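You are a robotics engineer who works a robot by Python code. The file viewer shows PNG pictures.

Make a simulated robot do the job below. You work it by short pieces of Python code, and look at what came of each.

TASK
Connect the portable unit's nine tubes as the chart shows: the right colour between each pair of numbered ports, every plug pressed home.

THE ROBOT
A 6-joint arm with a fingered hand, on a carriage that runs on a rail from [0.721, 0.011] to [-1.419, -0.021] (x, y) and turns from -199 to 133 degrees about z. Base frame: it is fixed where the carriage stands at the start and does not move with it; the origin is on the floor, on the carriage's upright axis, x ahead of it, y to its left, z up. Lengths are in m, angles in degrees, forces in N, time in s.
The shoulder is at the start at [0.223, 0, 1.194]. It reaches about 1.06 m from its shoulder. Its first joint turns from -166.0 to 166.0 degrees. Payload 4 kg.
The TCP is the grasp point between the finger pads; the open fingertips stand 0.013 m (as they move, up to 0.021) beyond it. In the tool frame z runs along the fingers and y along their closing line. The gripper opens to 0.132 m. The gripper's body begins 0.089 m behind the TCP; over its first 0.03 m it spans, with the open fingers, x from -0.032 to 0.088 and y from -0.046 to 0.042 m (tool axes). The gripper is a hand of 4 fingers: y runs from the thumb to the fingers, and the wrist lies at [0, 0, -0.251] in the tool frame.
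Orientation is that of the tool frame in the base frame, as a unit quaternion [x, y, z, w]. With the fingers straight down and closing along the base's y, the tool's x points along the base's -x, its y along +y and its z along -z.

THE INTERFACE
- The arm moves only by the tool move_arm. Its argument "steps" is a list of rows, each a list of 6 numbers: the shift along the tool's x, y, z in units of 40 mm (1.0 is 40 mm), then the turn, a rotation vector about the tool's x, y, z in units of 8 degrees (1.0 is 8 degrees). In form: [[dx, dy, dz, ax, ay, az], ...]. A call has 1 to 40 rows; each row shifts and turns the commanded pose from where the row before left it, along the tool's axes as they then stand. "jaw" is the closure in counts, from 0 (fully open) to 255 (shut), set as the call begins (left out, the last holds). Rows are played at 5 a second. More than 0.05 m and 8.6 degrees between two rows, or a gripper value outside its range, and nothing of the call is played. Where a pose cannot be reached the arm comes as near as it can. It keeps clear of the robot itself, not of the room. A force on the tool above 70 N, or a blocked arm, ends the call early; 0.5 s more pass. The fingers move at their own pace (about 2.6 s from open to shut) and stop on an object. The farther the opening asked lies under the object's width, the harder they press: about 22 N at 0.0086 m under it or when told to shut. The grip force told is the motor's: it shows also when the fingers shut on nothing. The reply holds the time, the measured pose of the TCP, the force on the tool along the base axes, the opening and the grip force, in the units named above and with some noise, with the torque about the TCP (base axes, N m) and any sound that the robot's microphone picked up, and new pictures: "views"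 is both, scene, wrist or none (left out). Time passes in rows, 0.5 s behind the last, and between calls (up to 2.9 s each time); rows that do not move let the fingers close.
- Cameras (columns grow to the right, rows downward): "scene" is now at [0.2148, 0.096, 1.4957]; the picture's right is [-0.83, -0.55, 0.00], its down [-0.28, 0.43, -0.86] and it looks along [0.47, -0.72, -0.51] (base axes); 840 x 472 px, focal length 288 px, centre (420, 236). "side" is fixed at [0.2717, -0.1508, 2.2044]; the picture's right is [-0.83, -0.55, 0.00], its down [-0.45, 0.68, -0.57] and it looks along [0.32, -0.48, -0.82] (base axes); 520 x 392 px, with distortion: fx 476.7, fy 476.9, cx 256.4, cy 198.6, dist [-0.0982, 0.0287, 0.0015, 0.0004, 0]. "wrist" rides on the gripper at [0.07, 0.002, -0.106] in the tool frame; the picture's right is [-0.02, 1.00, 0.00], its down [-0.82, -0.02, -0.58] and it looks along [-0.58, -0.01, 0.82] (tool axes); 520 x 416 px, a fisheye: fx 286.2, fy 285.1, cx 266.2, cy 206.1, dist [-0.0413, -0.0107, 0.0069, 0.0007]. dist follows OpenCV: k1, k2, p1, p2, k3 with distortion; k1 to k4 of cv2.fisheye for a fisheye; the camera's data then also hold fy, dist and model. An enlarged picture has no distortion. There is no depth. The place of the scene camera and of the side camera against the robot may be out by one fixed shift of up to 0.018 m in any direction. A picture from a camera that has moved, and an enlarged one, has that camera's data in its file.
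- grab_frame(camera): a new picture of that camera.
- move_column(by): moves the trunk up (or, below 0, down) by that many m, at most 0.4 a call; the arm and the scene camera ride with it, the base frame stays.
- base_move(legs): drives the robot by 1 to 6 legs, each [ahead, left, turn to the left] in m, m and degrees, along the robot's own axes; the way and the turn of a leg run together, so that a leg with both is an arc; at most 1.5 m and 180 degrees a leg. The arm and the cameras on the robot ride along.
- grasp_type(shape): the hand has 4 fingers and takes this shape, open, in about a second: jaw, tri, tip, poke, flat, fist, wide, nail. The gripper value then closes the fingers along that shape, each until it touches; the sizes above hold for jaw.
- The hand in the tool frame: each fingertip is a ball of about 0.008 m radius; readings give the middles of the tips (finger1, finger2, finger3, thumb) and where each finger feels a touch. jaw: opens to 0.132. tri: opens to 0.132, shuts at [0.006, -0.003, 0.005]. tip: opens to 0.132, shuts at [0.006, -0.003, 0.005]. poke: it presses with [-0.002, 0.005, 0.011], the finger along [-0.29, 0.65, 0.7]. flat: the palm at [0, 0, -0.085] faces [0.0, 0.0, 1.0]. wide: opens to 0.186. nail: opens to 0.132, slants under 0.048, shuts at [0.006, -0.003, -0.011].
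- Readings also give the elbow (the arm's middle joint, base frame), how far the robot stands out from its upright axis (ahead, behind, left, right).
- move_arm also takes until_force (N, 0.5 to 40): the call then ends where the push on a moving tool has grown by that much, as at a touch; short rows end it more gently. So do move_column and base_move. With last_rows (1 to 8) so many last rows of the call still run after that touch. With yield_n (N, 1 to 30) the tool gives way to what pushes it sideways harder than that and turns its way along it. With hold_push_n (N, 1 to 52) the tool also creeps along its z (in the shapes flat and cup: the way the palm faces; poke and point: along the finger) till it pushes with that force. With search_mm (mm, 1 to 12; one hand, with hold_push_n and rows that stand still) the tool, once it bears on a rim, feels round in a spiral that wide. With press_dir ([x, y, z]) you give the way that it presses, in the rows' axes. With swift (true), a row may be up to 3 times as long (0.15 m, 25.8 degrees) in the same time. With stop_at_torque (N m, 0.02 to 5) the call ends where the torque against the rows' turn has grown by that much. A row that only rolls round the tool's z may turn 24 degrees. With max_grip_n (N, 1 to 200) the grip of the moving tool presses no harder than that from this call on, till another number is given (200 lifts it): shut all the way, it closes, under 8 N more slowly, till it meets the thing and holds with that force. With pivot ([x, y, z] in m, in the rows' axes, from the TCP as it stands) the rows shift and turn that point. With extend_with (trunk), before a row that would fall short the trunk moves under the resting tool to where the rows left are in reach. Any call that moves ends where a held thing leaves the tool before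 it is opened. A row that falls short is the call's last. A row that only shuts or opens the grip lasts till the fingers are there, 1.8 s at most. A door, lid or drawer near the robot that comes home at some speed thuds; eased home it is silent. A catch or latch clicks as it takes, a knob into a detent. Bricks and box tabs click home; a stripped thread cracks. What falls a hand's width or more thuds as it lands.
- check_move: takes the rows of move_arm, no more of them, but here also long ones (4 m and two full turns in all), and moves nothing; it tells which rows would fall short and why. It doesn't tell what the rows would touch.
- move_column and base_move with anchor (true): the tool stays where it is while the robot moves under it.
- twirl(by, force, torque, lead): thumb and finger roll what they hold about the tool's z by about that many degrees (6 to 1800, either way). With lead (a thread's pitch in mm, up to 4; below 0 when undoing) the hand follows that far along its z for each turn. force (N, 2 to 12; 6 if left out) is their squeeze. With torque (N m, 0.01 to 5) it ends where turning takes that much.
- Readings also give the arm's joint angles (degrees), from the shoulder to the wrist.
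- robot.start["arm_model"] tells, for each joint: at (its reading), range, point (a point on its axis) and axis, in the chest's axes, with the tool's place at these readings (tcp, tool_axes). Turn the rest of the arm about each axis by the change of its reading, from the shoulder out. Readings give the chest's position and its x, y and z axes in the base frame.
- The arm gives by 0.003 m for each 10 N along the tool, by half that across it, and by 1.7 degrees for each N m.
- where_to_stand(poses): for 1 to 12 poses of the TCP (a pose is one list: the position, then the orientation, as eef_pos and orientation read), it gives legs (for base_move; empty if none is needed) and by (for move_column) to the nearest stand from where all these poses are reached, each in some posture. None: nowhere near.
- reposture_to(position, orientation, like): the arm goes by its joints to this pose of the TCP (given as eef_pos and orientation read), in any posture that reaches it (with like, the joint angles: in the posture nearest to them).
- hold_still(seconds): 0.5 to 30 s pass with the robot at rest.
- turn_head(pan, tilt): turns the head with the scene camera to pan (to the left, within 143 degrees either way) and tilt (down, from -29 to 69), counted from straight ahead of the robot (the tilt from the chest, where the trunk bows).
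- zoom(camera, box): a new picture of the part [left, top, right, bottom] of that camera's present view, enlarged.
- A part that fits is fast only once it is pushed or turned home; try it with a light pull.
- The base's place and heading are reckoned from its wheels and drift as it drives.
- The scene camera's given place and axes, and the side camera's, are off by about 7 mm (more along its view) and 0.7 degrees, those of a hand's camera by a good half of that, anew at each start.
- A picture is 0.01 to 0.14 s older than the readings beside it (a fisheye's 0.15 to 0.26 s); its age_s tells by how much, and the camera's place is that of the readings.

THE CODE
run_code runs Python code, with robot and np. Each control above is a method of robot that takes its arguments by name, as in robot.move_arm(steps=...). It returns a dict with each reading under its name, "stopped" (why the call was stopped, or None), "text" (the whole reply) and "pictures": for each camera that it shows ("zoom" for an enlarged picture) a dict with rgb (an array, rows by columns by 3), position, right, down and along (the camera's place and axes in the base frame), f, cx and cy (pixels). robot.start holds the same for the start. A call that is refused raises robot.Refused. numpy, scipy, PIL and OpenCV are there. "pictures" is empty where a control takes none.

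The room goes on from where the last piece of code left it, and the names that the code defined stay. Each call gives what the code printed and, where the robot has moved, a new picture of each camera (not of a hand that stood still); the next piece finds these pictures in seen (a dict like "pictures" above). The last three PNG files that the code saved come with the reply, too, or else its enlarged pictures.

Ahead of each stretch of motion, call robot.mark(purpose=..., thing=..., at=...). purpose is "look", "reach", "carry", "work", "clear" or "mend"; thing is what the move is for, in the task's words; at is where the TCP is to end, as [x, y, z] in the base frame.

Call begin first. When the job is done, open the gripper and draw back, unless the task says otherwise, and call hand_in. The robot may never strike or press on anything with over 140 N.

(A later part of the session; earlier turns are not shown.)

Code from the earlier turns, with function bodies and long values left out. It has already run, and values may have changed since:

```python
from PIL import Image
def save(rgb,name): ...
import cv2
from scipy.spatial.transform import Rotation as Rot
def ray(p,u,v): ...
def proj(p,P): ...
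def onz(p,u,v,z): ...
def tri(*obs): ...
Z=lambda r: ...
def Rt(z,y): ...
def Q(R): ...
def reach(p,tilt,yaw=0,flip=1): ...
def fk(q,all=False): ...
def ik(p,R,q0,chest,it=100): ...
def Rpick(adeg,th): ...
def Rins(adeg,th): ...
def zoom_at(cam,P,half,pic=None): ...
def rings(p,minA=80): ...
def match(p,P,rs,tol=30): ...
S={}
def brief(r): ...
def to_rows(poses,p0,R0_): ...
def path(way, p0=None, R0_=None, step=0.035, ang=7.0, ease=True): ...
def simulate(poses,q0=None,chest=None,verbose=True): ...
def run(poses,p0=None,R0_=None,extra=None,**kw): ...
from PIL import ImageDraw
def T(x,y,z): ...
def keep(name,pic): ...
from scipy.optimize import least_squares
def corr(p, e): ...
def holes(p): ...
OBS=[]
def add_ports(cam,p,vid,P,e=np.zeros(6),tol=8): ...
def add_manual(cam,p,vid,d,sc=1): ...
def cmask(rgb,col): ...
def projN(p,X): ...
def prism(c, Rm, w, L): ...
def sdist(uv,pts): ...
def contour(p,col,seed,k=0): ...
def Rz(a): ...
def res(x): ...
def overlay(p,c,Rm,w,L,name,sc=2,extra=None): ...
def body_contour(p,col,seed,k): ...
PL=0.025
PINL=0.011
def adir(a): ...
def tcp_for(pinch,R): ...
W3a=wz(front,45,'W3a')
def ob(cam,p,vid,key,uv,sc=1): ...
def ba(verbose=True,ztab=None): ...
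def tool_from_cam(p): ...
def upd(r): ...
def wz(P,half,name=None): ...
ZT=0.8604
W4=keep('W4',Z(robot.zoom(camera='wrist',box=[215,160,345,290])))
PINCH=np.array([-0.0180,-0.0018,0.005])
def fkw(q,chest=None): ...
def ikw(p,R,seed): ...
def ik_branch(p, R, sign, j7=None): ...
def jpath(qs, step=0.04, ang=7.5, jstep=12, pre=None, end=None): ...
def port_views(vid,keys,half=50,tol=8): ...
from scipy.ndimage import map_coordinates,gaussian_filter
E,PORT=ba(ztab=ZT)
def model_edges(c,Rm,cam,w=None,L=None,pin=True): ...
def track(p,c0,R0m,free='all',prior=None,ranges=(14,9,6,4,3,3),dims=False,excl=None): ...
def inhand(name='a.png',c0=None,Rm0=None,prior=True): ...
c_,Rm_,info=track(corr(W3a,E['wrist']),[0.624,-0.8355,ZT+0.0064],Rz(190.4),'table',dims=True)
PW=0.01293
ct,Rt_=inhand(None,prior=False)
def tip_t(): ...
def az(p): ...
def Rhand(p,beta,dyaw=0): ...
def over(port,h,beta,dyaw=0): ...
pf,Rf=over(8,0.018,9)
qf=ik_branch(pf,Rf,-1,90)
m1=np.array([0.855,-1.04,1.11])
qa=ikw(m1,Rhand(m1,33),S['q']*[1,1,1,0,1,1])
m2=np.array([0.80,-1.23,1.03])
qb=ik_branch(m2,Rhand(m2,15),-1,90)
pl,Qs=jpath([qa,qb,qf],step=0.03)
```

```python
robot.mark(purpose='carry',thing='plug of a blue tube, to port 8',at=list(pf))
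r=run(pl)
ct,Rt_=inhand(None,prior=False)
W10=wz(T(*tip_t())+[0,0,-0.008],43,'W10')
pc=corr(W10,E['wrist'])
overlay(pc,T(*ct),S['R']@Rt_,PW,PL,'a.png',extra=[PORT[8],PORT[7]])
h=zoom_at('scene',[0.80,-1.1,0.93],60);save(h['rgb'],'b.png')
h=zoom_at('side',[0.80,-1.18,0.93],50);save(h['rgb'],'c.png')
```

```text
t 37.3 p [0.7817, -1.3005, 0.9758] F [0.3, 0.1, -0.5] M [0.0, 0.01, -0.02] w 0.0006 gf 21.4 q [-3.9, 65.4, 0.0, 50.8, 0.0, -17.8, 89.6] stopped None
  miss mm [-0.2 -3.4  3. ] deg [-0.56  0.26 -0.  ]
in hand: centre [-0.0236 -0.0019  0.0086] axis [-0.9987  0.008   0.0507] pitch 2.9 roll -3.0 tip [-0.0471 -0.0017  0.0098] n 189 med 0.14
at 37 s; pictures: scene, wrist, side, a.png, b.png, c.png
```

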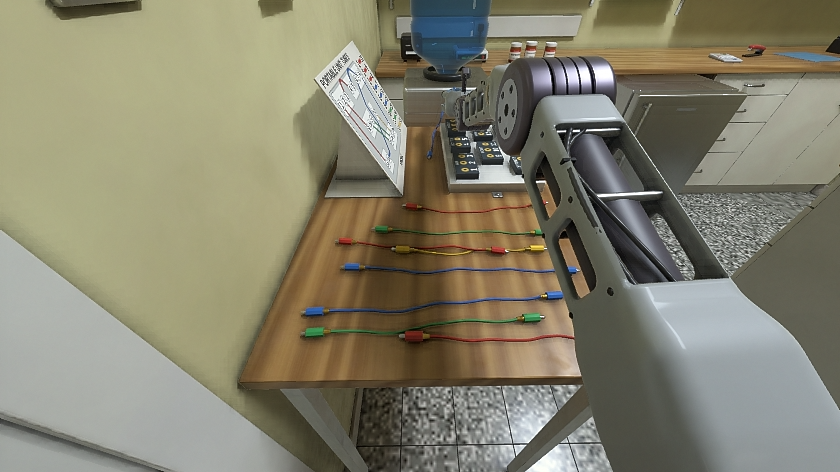

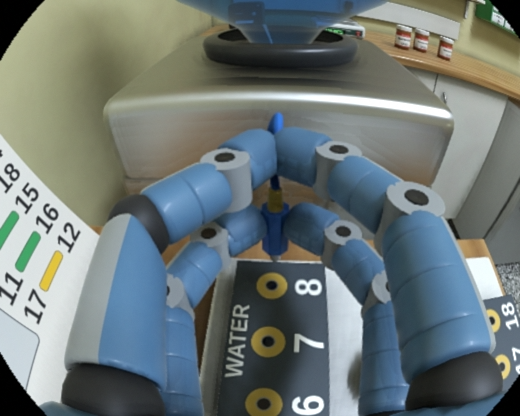

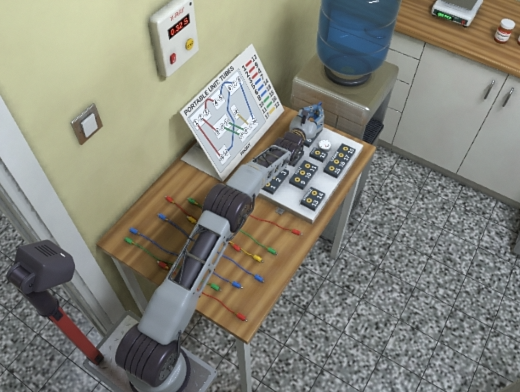

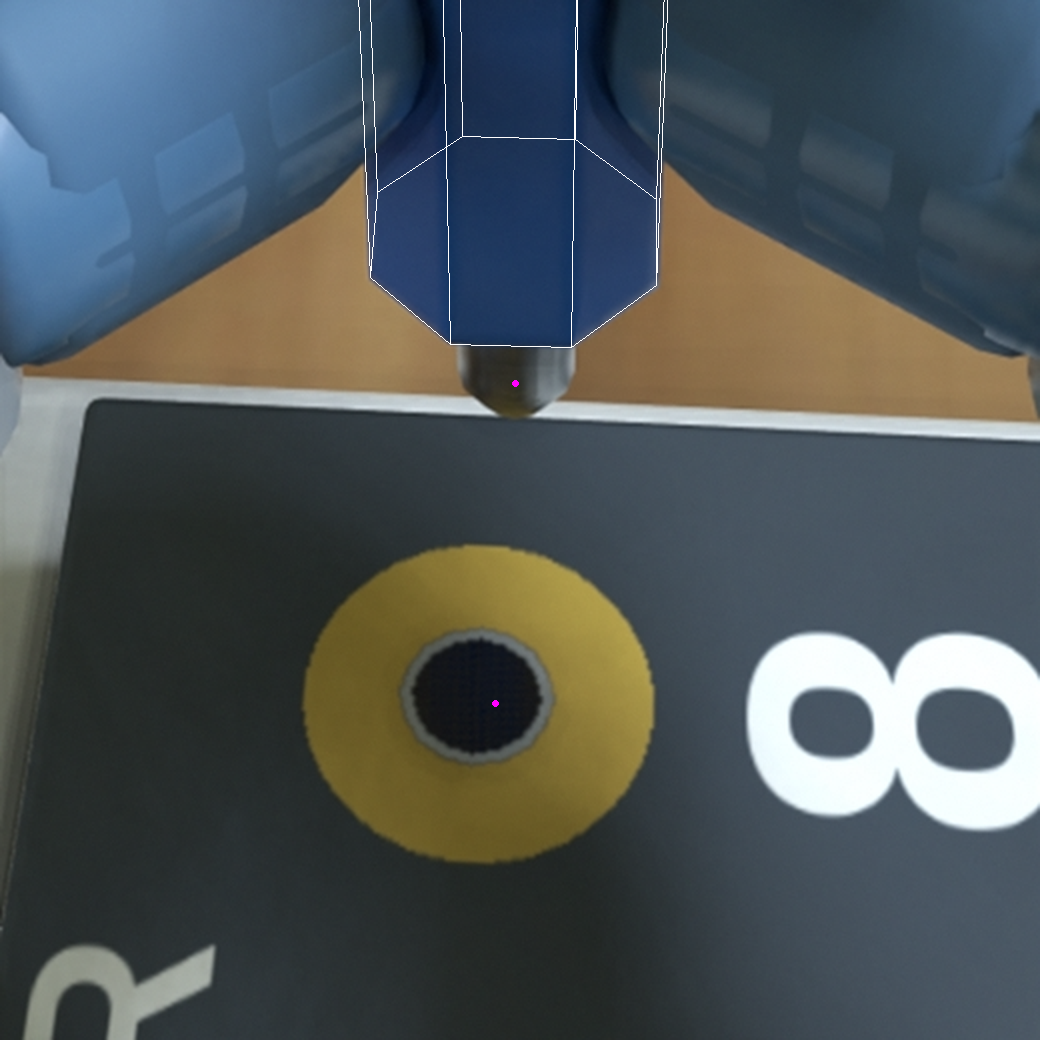

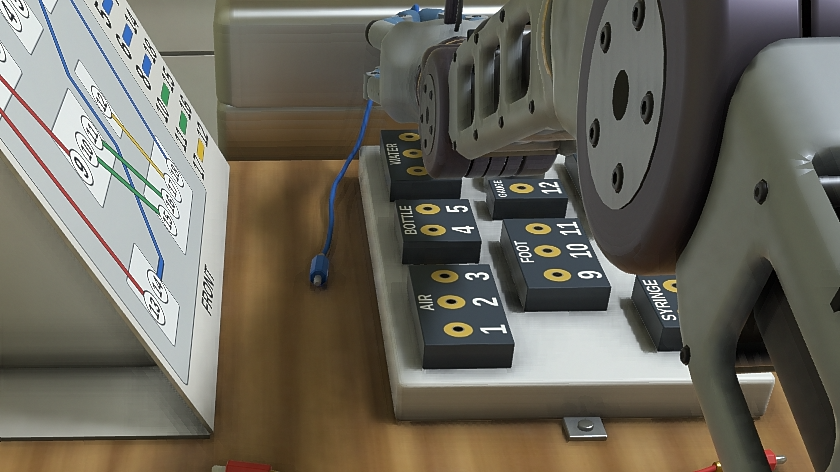

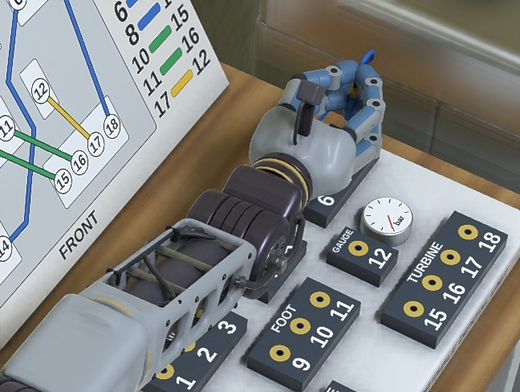

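```python
RINGD=0.0182
def see_port(k,z=None,verbose=True):
    # fit the yellow ring's outer and inner rim on the port plane; copes with parts hidden
    z=z or wz(PORT[k],43);pc=corr(z,E['wrist'])
    im=np.asarray(z['rgb']).astype(np.uint8);hsv=cv2.cvtColor(im,cv2.COLOR_RGB2HSV)
    m=((hsv[...,0]>=17)&(hsv[...,0]<=32)&(hsv[...,1]>90)&(hsv[...,2]>45)).astype(np.uint8)
    cs,_=cv2.findContours(m,cv2.RETR_LIST,cv2.CHAIN_APPROX_NONE)
    pts=np.vstack([c[:,0,:] for c in cs if len(c)>30]).astype(float)+0.5
    d=((pts[:,0]-pc['cx'])/pc['f'])[:,None]*pc['right']+((pts[:,1]-pc['cy'])/pc['f'])[:,None]*pc['down']+pc['along']
    X=(pc['position']+d*((PORT[k][2]-pc['position'][2])/d[:,2])[:,None])[:,:2]
    X=X[np.linalg.norm(X-PORT[k][:2],axis=1)<0.015]
    g=np.arange(-0.005,0.00501,0.0003);best=max(((np.abs(np.linalg.norm(X-PORT[k][:2]-[a,b],axis=1)-RINGD/2)<0.0004).sum(),a,b) for a in g for b in g)
    x=np.r_[PORT[k][:2]+best[1:],RINGD/2]
    for tol in (0.0006,0.0003):
        Xi=X[np.abs(np.linalg.norm(X-x[:2],axis=1)-x[2])<tol]
        x=least_squares(lambda x:np.r_[np.linalg.norm(Xi-x[:2],axis=1)-x[2],3*(x[2]-RINGD/2)],x,x_scale=1e-3).x
    P=np.r_[x[:2],PORT[k][2]]
    if verbose:print('port',k,P,'off mm',((P-PORT[k])*1000).round(1),'ring d',round(x[2]*2000,2),'n',len(Xi))
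    return P
P8=see_port(8);see_port(7);see_port(6)
print('tip',T(*tip_t()),'axis',S['R']@Rt_[:,0])
def shift(d,n=None,step=0.006,**kw):
    d=np.array(d,float);n=n or max(1,int(np.ceil(np.linalg.norm(d)/step)))
    p0=S['p'].copy();row=list(S['R'].T@d/n/0.04)+[0,0,0]
    r=upd(robot.move_arm(steps=[[float(v) for v in row]]*n+kw.pop('extra',[]),**kw));brief(r);print('  moved mm',((S['p']-p0)*1000).round(1),'asked',(d*1000).round(1));return r
def report(k,name='a.png'):
    global ct,Rt_
    ct,Rt_=inhand(None,c0=ct,Rm0=Rt_,prior=False)
    z=wz((T(*ct)+PORT[k])/2,43);P=see_port(k);tip=T(*tip_t())
    print('tip-port mm',((tip-P)*1000).round(1),'axis',(S['R']@Rt_[:,0]).round(3))
    overlay(corr(z,E['wrist']),T(*ct),S['R']@Rt_,PW,PL,name,extra=[P])
    return P,tip
d=P8+[0,-0.0006,0.003]-T(*tip_t())
r=shift(d)
P8,tip=report(8)
```

```text
port 8 [ 0.7851 -1.2993  0.9085] off mm [ 0.9 -0.2  0. ] ring d 18.02 n 451
port 7 [ 0.7842 -1.2635  0.9085] off mm [ 0.8 -0.5  0. ] ring d 18.03 n 479
port 6 [ 0.7836 -1.2278  0.9085] off mm [ 0.8 -0.8  0. ] ring d 17.95 n 710
tip [ 0.7838 -1.3036  0.9292] axis [-0.0214  0.0955 -0.9952]
t 38.6 p [0.7831, -1.2975, 0.9603] F [-0.4, -0.3, -0.4] M [-0.02, -0.02, -0.02] w 0.0006 gf 22.0 q [-4.1, 65.9, 0.0, 52.4, 0.4, -19.9, 89.2] stopped None
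  moved mm [ -0.2   5.  -15.6] asked [  1.4   3.7 -17.7]
in hand: centre [-0.0238 -0.0019  0.0088] axis [-0.9991  0.0081  0.0407] pitch 2.3 roll -3.0 tip [-0.0473 -0.0017  0.0098] n 183 med 0.18
port 8 [ 0.7837 -1.2972  0.9085] off mm [-0.6  1.9  0. ] ring d 17.99 n 422
tip-port mm [-0.1 -1.4  4.8] axis [-0.023  0.105 -0.994]
at 39 s; pictures: scene, wrist, side, a.png
```

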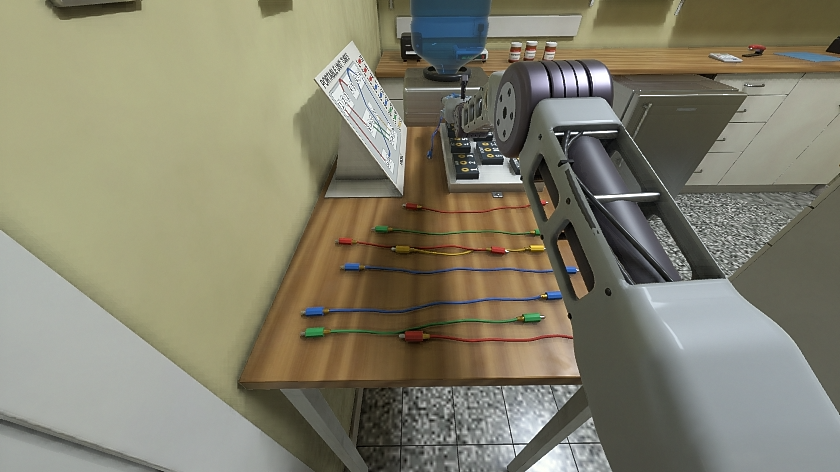

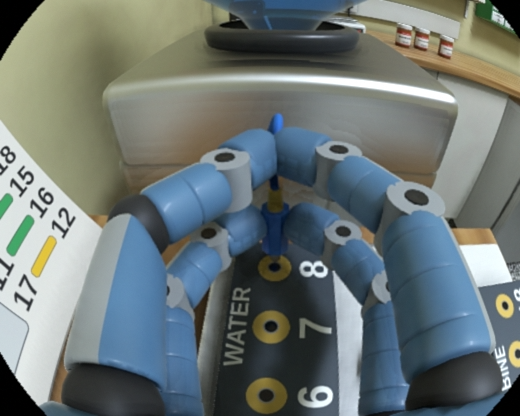

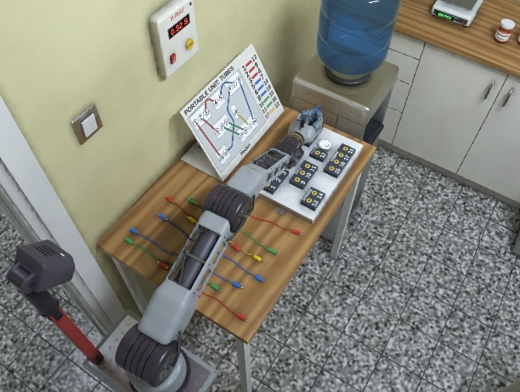

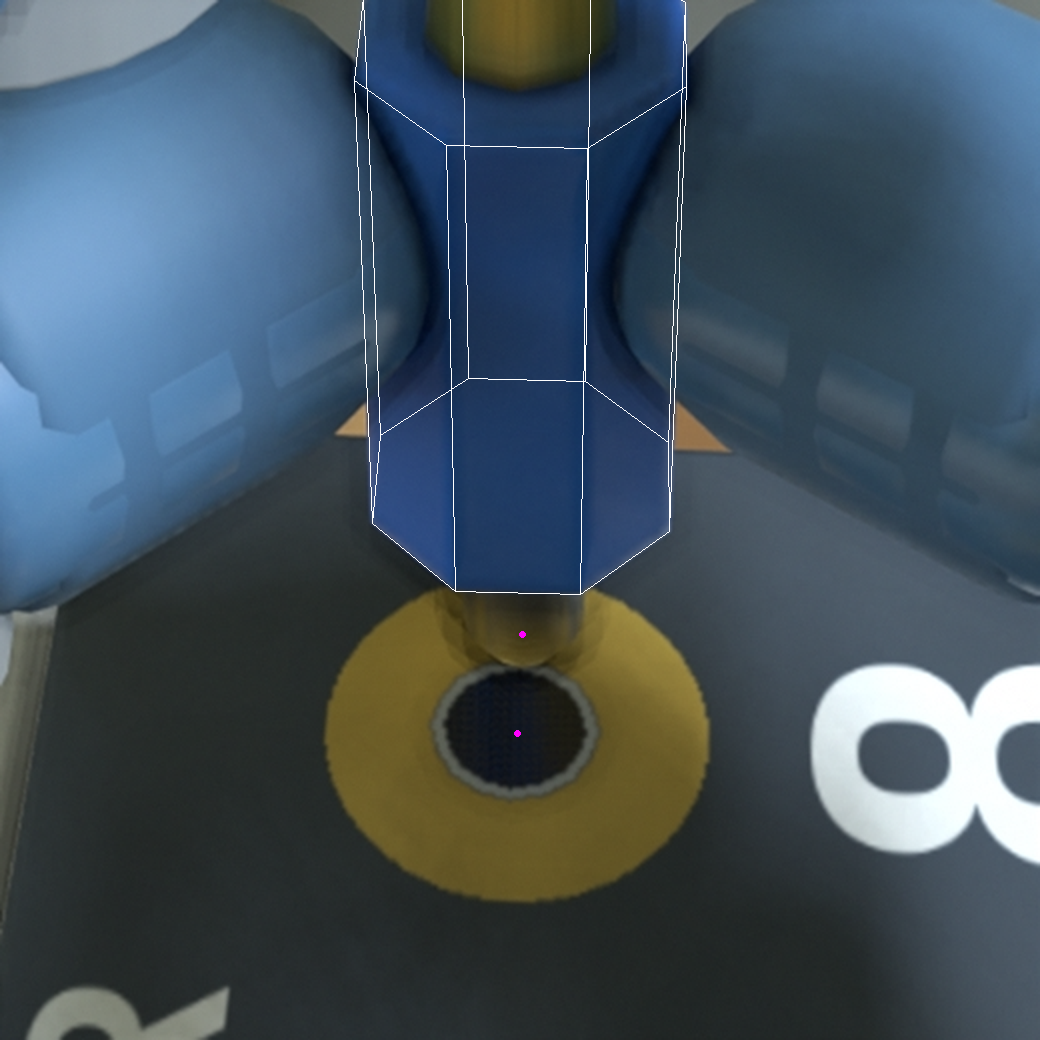

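```python
RINGD=0.018
robot.mark(purpose='work',thing='press the blue plug into port 8',at=list(S['p']+[0,0.002,-0.016]))
r=shift([0,0.0022,-0.018],step=0.0015,until_force=7)
print(r['text'])
P8,tip=report(8)
```

```text
t 41.5 p [0.7838, -1.2954, 0.9502] F [-0.6, 0.1, 3.4] M [0.05, 0.01, -0.02] w 0.0005 gf 22.1 q [-4.2, 66.4, 0.0, 53.0, 0.6, -21.0, 89.0] stopped stopped in row 12: the force on the tool changed by as much as was asked; the commanded pose now lies on the row's line, as far along as the tool got
  moved mm [  1.7  -0.2 -12. ] asked [  0.    2.2 -18. ]
time: 41.5
eef_pos: [0.7838, -1.2954, 0.9502]
orientation: [0.558, -0.512, 0.478, 0.445]
wrist_force: [-0.6, 0.1, 3.4]
moment: [0.05, 0.01, -0.02]
gripper_width: 0.0005
finger_force: 22.1
shape: tip
fingertips: [[0.0182, 0.0038, 0.0037], [-0.018, 0.0107, 0.0053], [-0.0178, -0.0115, 0.0058], [0.0184, -0.0052, 0.0048]]
touch: [-, [-0.0181, 0.0055, 0.0059], [-0.0185, -0.0059, 0.0079], -]
joint angles: [-4.2, 66.4, 0.0, 53.0, 0.6, -21.0, 89.0]
elbow: [0.7329, -0.6995, 1.1363]
joints allow a turn about the tool's z of: [80.0, -260.0]
trunk travel left (down, up): [-0.319, 0.309]
robot x, y, heading: [0.6954, 0.0099, -89.2]
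stands out: [1.325, 0.3, 0.255, 2.346]
chest position: [0.7001, -0.2983, 1.0047]
chest axes: [[0.0118, -0.9999, 0.0002], [0.9999, 0.0118, 0.0], [0.0, 0.0002, 1.0]]
head pan, tilt: [0.0, 42.1]
stopped in row 12: the force on the tool changed by as much as was asked; the commanded pose now lies on the row's line, as far along as the tool got
in hand: centre [-0.0231 -0.0021  0.0093] axis [-0.9992  0.0083  0.0394] pitch 2.3 roll -7.8 tip [-0.0465 -0.0019  0.0103] n 175 med 0.33
port 8 [ 0.7852 -1.3     0.9085] off mm [ 1.  -0.9  0. ] ring d 17.98 n 355
tip-port mm [ 0.3  0.6 -6.5] axis [-0.022  0.105 -0.994]
at 42 s; pictures: scene, wrist, side, a.png
```

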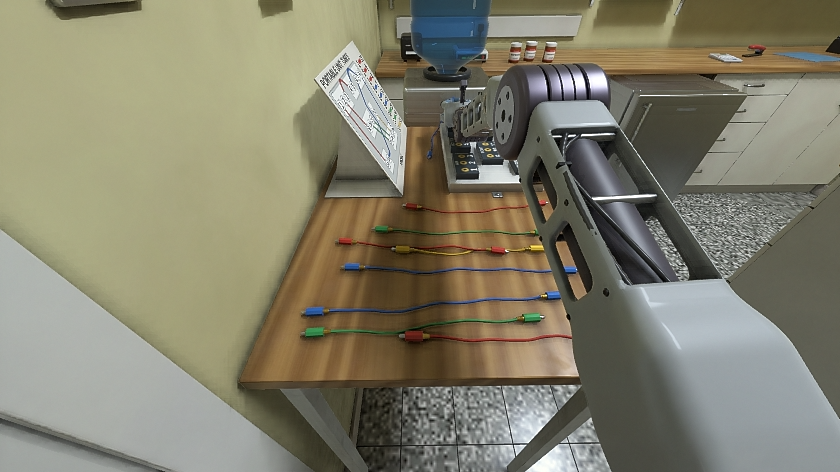

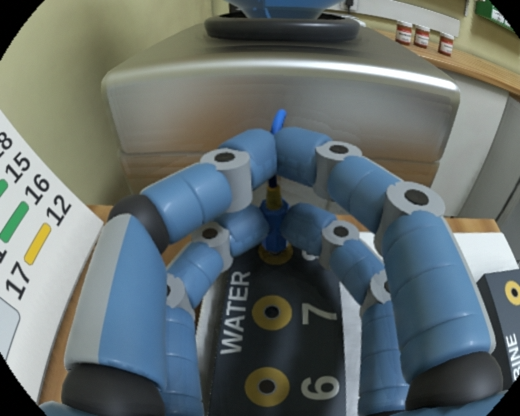

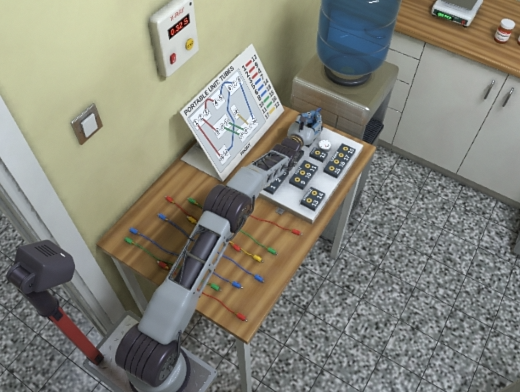

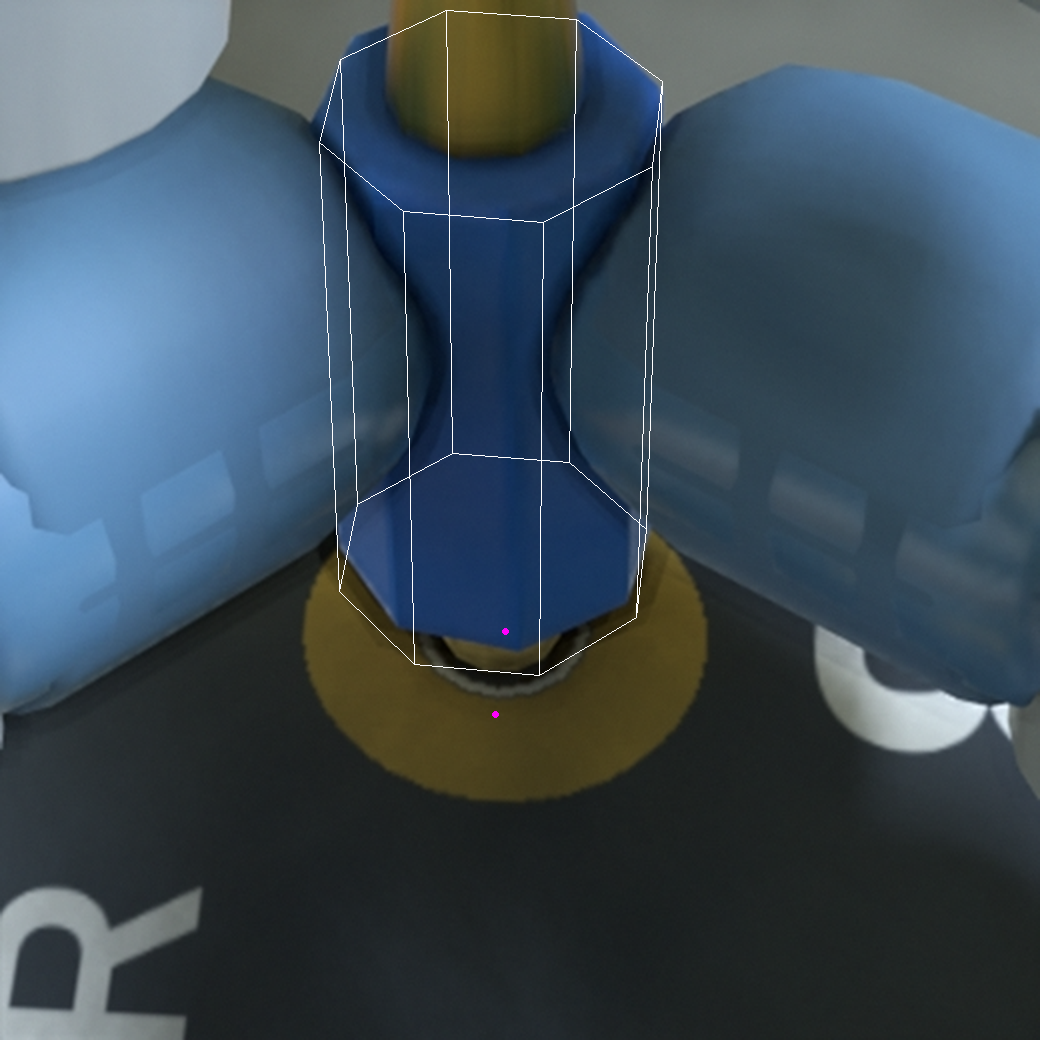

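```python
def score(pc,c,Rm,G=None):
    im=G if G is not None else gaussian_filter(np.asarray(pc['rgb']).astype(float),(1,1,0))
    Ed=model_edges(c,Rm,pc['position']);uv=projN(pc,prism(c,Rm,PW,PL));tot=0
    for a,b,wt in Ed:
        d=uv[b]-uv[a];ln=np.linalg.norm(d)
        if ln<4:continue
        n=np.array([-d[1],d[0]])/ln;q=uv[a]+np.outer(np.linspace(0.1,0.9,max(3,int(ln/4))),d)-0.5
        f=lambda q:np.array([map_coordinates(im[...,k],[q[:,1],q[:,0]],order=1,mode='nearest') for k in range(3)])
        g=np.linalg.norm(f(q+n)-f(q-n),axis=0)/2;tot+=wt*np.minimum(g,5).sum()
    return tot
RH0=np.array([[-1,0,0],[0,1,0],[0,0,-1.]])
def inhand(name=None,c0=None,Rm0=None,prior=False,multi=True,verbose=True):
    z=wz(T(-0.022,-0.001,0.006),43);pc=corr(z,E['wrist']);G=gaussian_filter(np.asarray(pc['rgb']).astype(float),(1,1,0))
    Rb=RH0 if Rm0 is None else Rm0;cb=np.array(c0 if c0 is not None else (-0.024,-0.002,0.008))
    best=None
    starts=[(ro,dx) for ro in (0,-15,15) for dx in (0,0.002,-0.002)] if multi else [(0,0)]
    for ro,dx in starts:
        try:c,Rm,info=track(pc,T(*(cb+[dx,0,0])),S['R']@Rb@Rot.from_euler('x',ro,degrees=True).as_matrix())
        except Exception as ex:continue
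        sc=score(pc,c,Rm,G)
        if best is None or sc>best[0]:best=(sc,c,Rm,info)
    sc,c,Rm,info=best
    c,Rm,info=track(pc,c,Rm,ranges=(5,3,3))
    ct=S['R'].T@(c-S['p']);Rt_=S['R'].T@Rm;tip=ct+Rt_[:,0]*(PL/2+PINL)
    if verbose:print('in hand: centre',ct,'pitch',np.degrees(np.arctan2(Rt_[2,0],-Rt_[0,0])).round(1),'side',np.degrees(Rt_[1,0]).round(1),'roll',np.degrees(np.arctan2(Rt_[1,2],-Rt_[2,2])).round(1),'tip',tip,'score',round(sc),'med',round(info['med'],2))
    if name:overlay(pc,c,Rm,PW,PL,name)
    return ct,Rt_
P8,tip=report(8)
```

```text
in hand: centre [-0.0246 -0.0021  0.0123] pitch 3.2 side 1.6 roll -17.0 tip [-0.048  -0.0014  0.0136] score 807 med 0.21
port 8 [ 0.7852 -1.3     0.9085] off mm [ 1.  -0.9  0. ] ring d 17.99 n 352
tip-port mm [ 0.1 -2.5 -8.4] axis [-0.04   0.087 -0.995]
at 42 s; pictures: a.png
```

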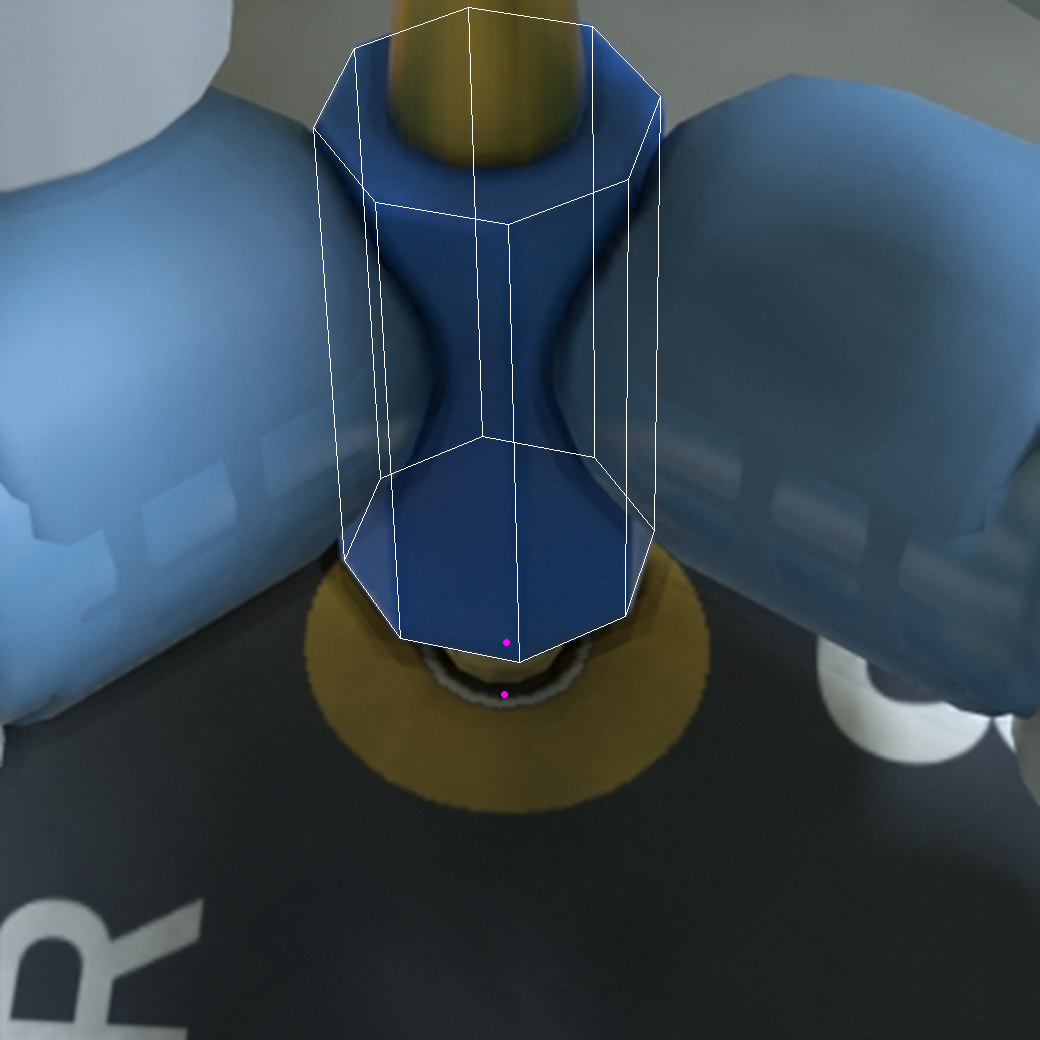

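```python
r=shift([0,-0.0003,-0.012],step=0.0015,until_force=12)
print(r['text'])
P8,tip=report(8)
```

```text
t 44.2 p [0.7835, -1.2948, 0.95] F [-0.2, 3.1, 3.8] M [0.07, -0.02, 0.0] w 0.0005 gf 22.1 q [-4.2, 66.6, 0.0, 52.9, 0.6, -21.3, 89.1] stopped stopped in row 9: the force on the tool changed by as much as was asked; the commanded pose now lies on the row's line, as far along as the tool got
  moved mm [-0.9  0.9 -0.9] asked [  0.   -0.3 -12. ]
time: 44.2
eef_pos: [0.7835, -1.2948, 0.95]
orientation: [0.557, -0.51, 0.48, 0.445]
wrist_force: [-0.2, 3.1, 3.8]
moment: [0.07, -0.02, 0.0]
gripper_width: 0.0005
finger_force: 22.1
shape: tip
fingertips: [[0.0182, 0.0038, 0.0037], [-0.018, 0.0107, 0.0053], [-0.0178, -0.0115, 0.0058], [0.0184, -0.0052, 0.0048]]
touch: [-, [-0.0179, 0.0043, 0.0057], [-0.0186, -0.0058, 0.0081], -]
joint angles: [-4.2, 66.6, 0.0, 52.9, 0.6, -21.3, 89.1]
elbow: [0.7318, -0.7018, 1.1355]
joints allow a turn about the tool's z of: [80.0, -260.0]
trunk travel left (down, up): [-0.319, 0.309]
robot x, y, heading: [0.6954, 0.0099, -89.2]
stands out: [1.326, 0.3, 0.255, 2.346]
chest position: [0.7001, -0.2982, 1.0047]
chest axes: [[0.0118, -0.9999, 0.0002], [0.9999, 0.0118, 0.0], [0.0, 0.0002, 1.0]]
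head pan, tilt: [0.0, 42.1]
stopped in row 9: the force on the tool changed by as much as was asked; the commanded pose now lies on the row's line, as far along as the tool got
in hand: centre [-0.0242 -0.0022  0.0116] pitch 1.8 side 1.3 roll -17.6 tip [-0.0477 -0.0017  0.0123] score 808 med 0.2
port 8 [ 0.7845 -1.2983  0.9085] off mm [0.3 0.8 0. ] ring d 17.93 n 361
tip-port mm [ 0.1 -2.  -8.9] axis [-0.039  0.111 -0.993]
at 44 s; pictures: scene, wrist, side, a.png
```

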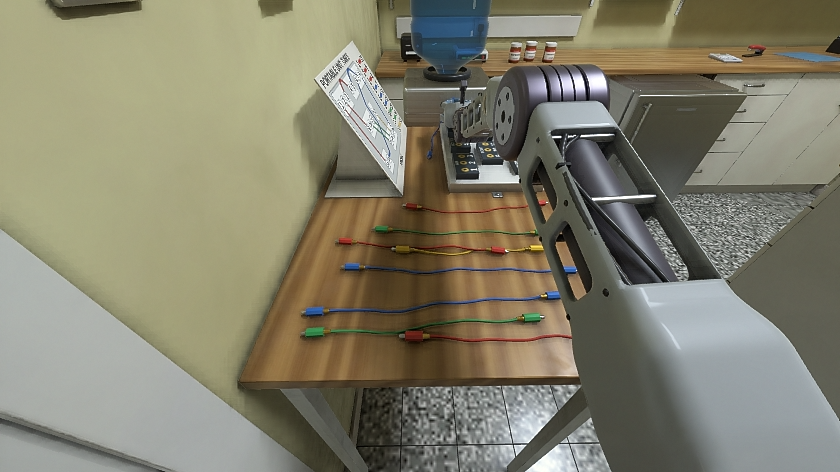

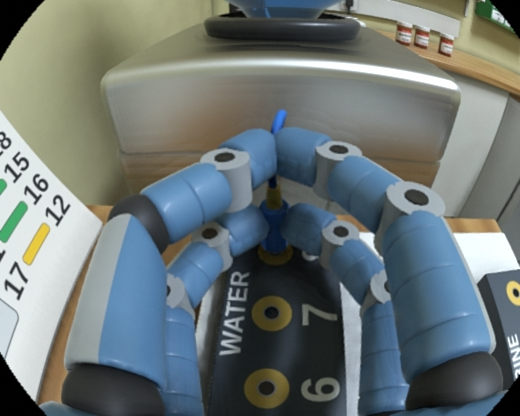

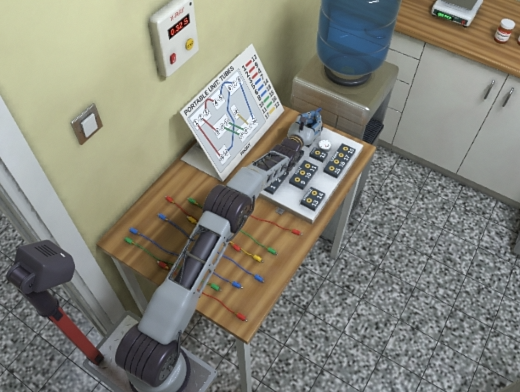

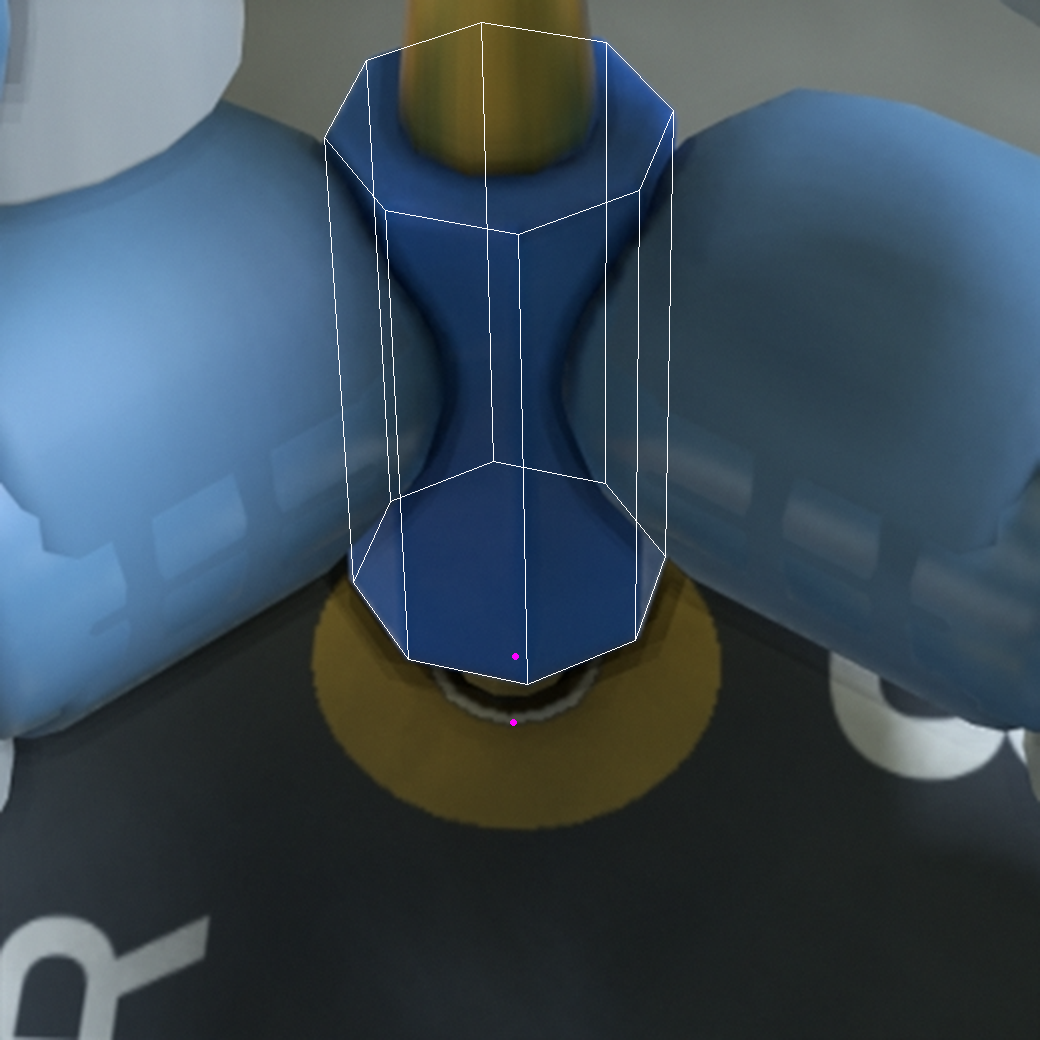

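```python
r=shift([0,0.0025,-0.002],n=4,jaw=245,max_grip_n=4,extra=[[0]*6]*2)
print(r['text'])
P8,tip=report(8)
```

```text
t 47.2 p [0.7839, -1.2947, 0.946] F [-0.7, 1.1, 2.1] M [-0.01, 0.03, 0.02] w 0.0063 gf 0.0 q [-4.2, 66.4, 0.0, 53.5, 0.8, -21.1, 89.0] stopped None
  moved mm [ 0.4  0.9 -2.2] asked [ 0.   2.5 -2. ]
time: 47.2
eef_pos: [0.7839, -1.2947, 0.946]
orientation: [0.56, -0.513, 0.477, 0.443]
wrist_force: [-0.7, 1.1, 2.1]
mean force: [-1.24, 0.76, 1.79]
moment: [-0.01, 0.03, 0.02]
gripper_width: 0.0063
finger_force: 0.0
shape: tip
fingertips: [[0.0177, 0.0109, 0.0052], [-0.0175, 0.0119, 0.006], [-0.0181, -0.0116, 0.0066], [0.0183, -0.0116, 0.0057]]
touch: [-, [-0.0185, 0.0059, 0.008], [-0.0182, -0.005, 0.0084], -]
joint angles: [-4.2, 66.4, 0.0, 53.5, 0.8, -21.1, 89.0]
elbow: [0.7341, -0.7024, 1.1398]
joints allow a turn about the tool's z of: [80.0, -260.0]
trunk travel left (down, up): [-0.319, 0.309]
robot x, y, heading: [0.6954, 0.0099, -89.2]
stands out: [1.326, 0.3, 0.255, 2.346]
chest position: [0.7001, -0.2983, 1.0047]
chest axes: [[0.0118, -0.9999, 0.0001], [0.9999, 0.0118, 0.0], [0.0, 0.0001, 1.0]]
head pan, tilt: [0.0, 42.1]
in hand: centre [-0.0202 -0.0015  0.0103] pitch 0.8 side 1.3 roll -17.5 tip [-0.0437 -0.001   0.0106] score 941 med 0.19
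port 8 [ 0.7843 -1.2992  0.9085] off mm [ 0.1 -0.1  0. ] ring d 17.95 n 322
tip-port mm [-0.1  1.3 -6.9] axis [-0.04   0.137 -0.99 ]
at 47 s; pictures: scene, wrist, side, a.png
```

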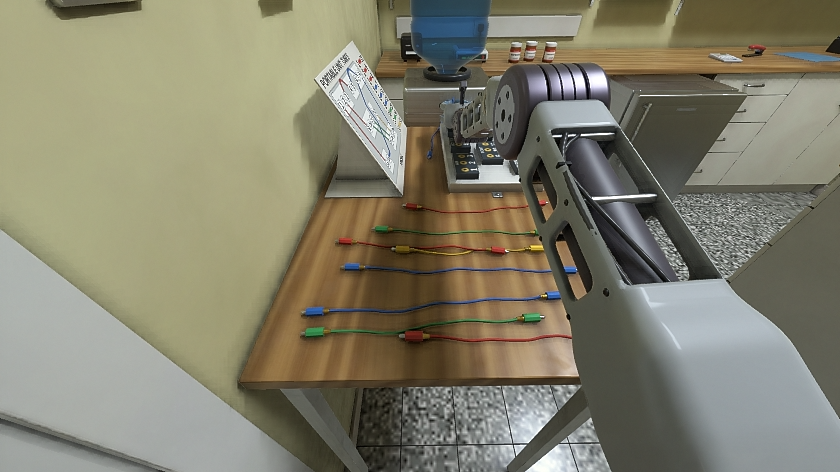

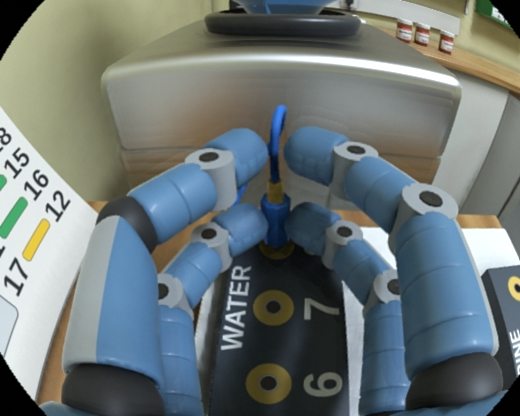

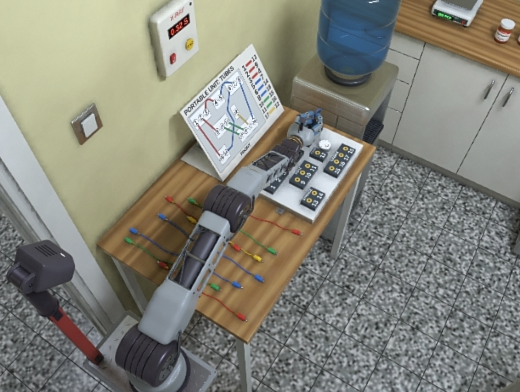

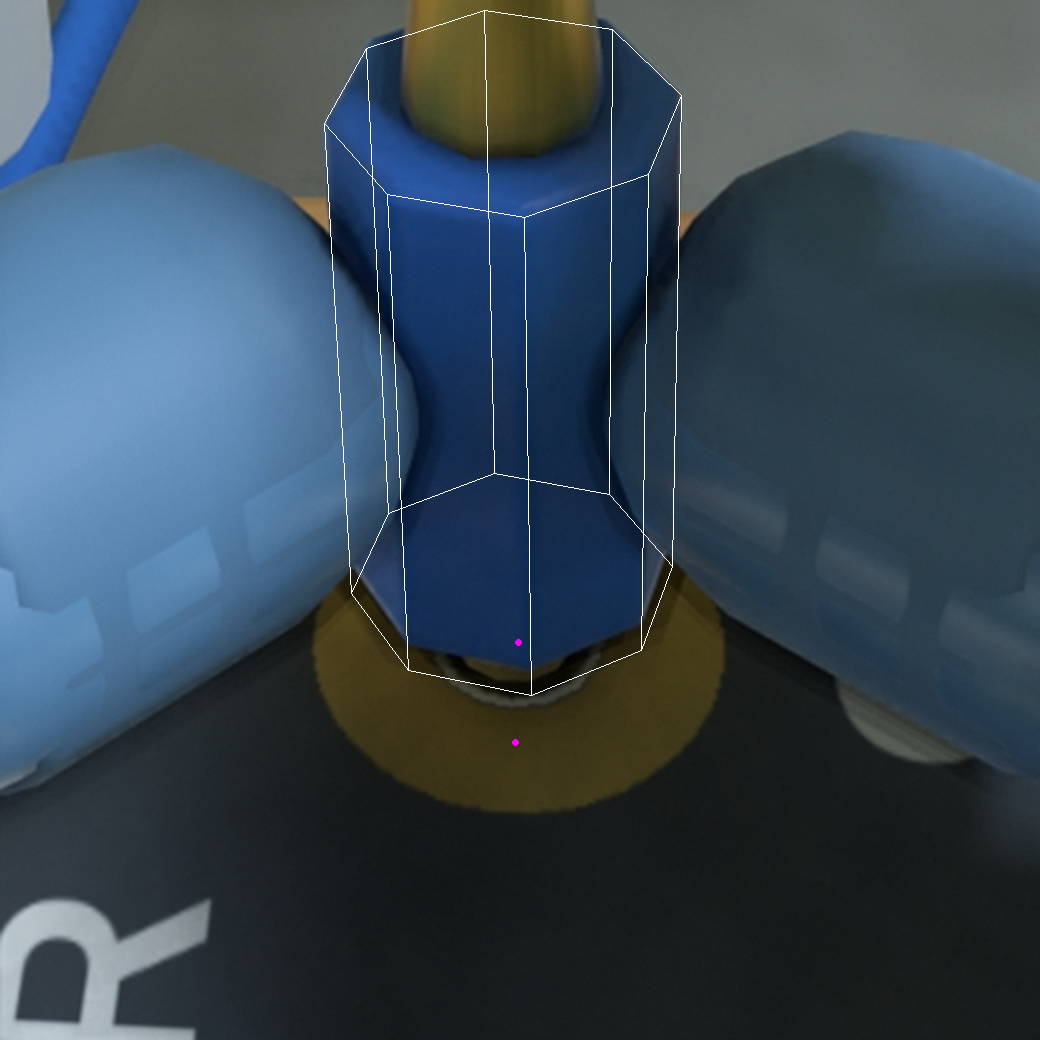

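```python
def inport(k,name='a.png',roll0=None):
    z=wz(PORT[k]+[0,0,0.014],48);pc=corr(z,E['wrist']);P=see_port(k,verbose=False)
    G=gaussian_filter(np.asarray(pc['rgb']).astype(float),(1,1,0))
    def pr(c,Rm):
        X=c+Rm[:,0]*((P[2]-c[2])/Rm[2,0]);return list((X-P)[:2]/0.00015)
    best=None;sd=S['R'][:,1]*[1,1,0];sd/=np.linalg.norm(sd);ax=np.array([0,0,-1.])
    Rb=np.column_stack([ax,sd,np.cross(ax,sd)])
    for ro in (0,-15,15):
      for gap in (0,0.003,0.006):
        for ti in (0,-5):
            Rm=Rb@Rot.from_euler('y',ti,degrees=True).as_matrix()@Rot.from_euler('x',ro,degrees=True).as_matrix()
            try:c,Rm,info=track(pc,P-Rm[:,0]*(PL/2+gap),Rm,prior=pr,ranges=(12,8,5,3))
            except Exception:continue
            sc=score(pc,c,Rm,G)
            if best is None or sc>best[0]:best=(sc,c,Rm,info)
    sc,c,Rm,info=best;gap=(c+Rm[:,0]*PL/2-P)[2]
    print('in port',k,'gap mm',round(gap*1000,1),'axis',Rm[:,0].round(3),'centre in tool',S['R'].T@(c-S['p']),'score',round(sc),'med',round(info['med'],2))
    if name:overlay(pc,c,Rm,PW,PL,name,extra=[P])
    return gap,c,Rm
gap,c_,Rm_=inport(8)
h=zoom_at('side',PORT[8]+[0,0,0.03],33);Image.fromarray(h['rgb']).resize((1040,784),Image.LANCZOS).save('b.png')
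h=zoom_at('scene',PORT[8]+[0,0.1,0.02],39);Image.fromarray(h['rgb']).resize((1260,708),Image.LANCZOS).save('c.png')
```

```text
in port 8 gap mm 3.6 axis [-0.041  0.153 -0.987] centre in tool [-0.0206 -0.0015  0.0106] score 851 med 0.24
at 47 s; pictures: a.png, b.png, c.png
```

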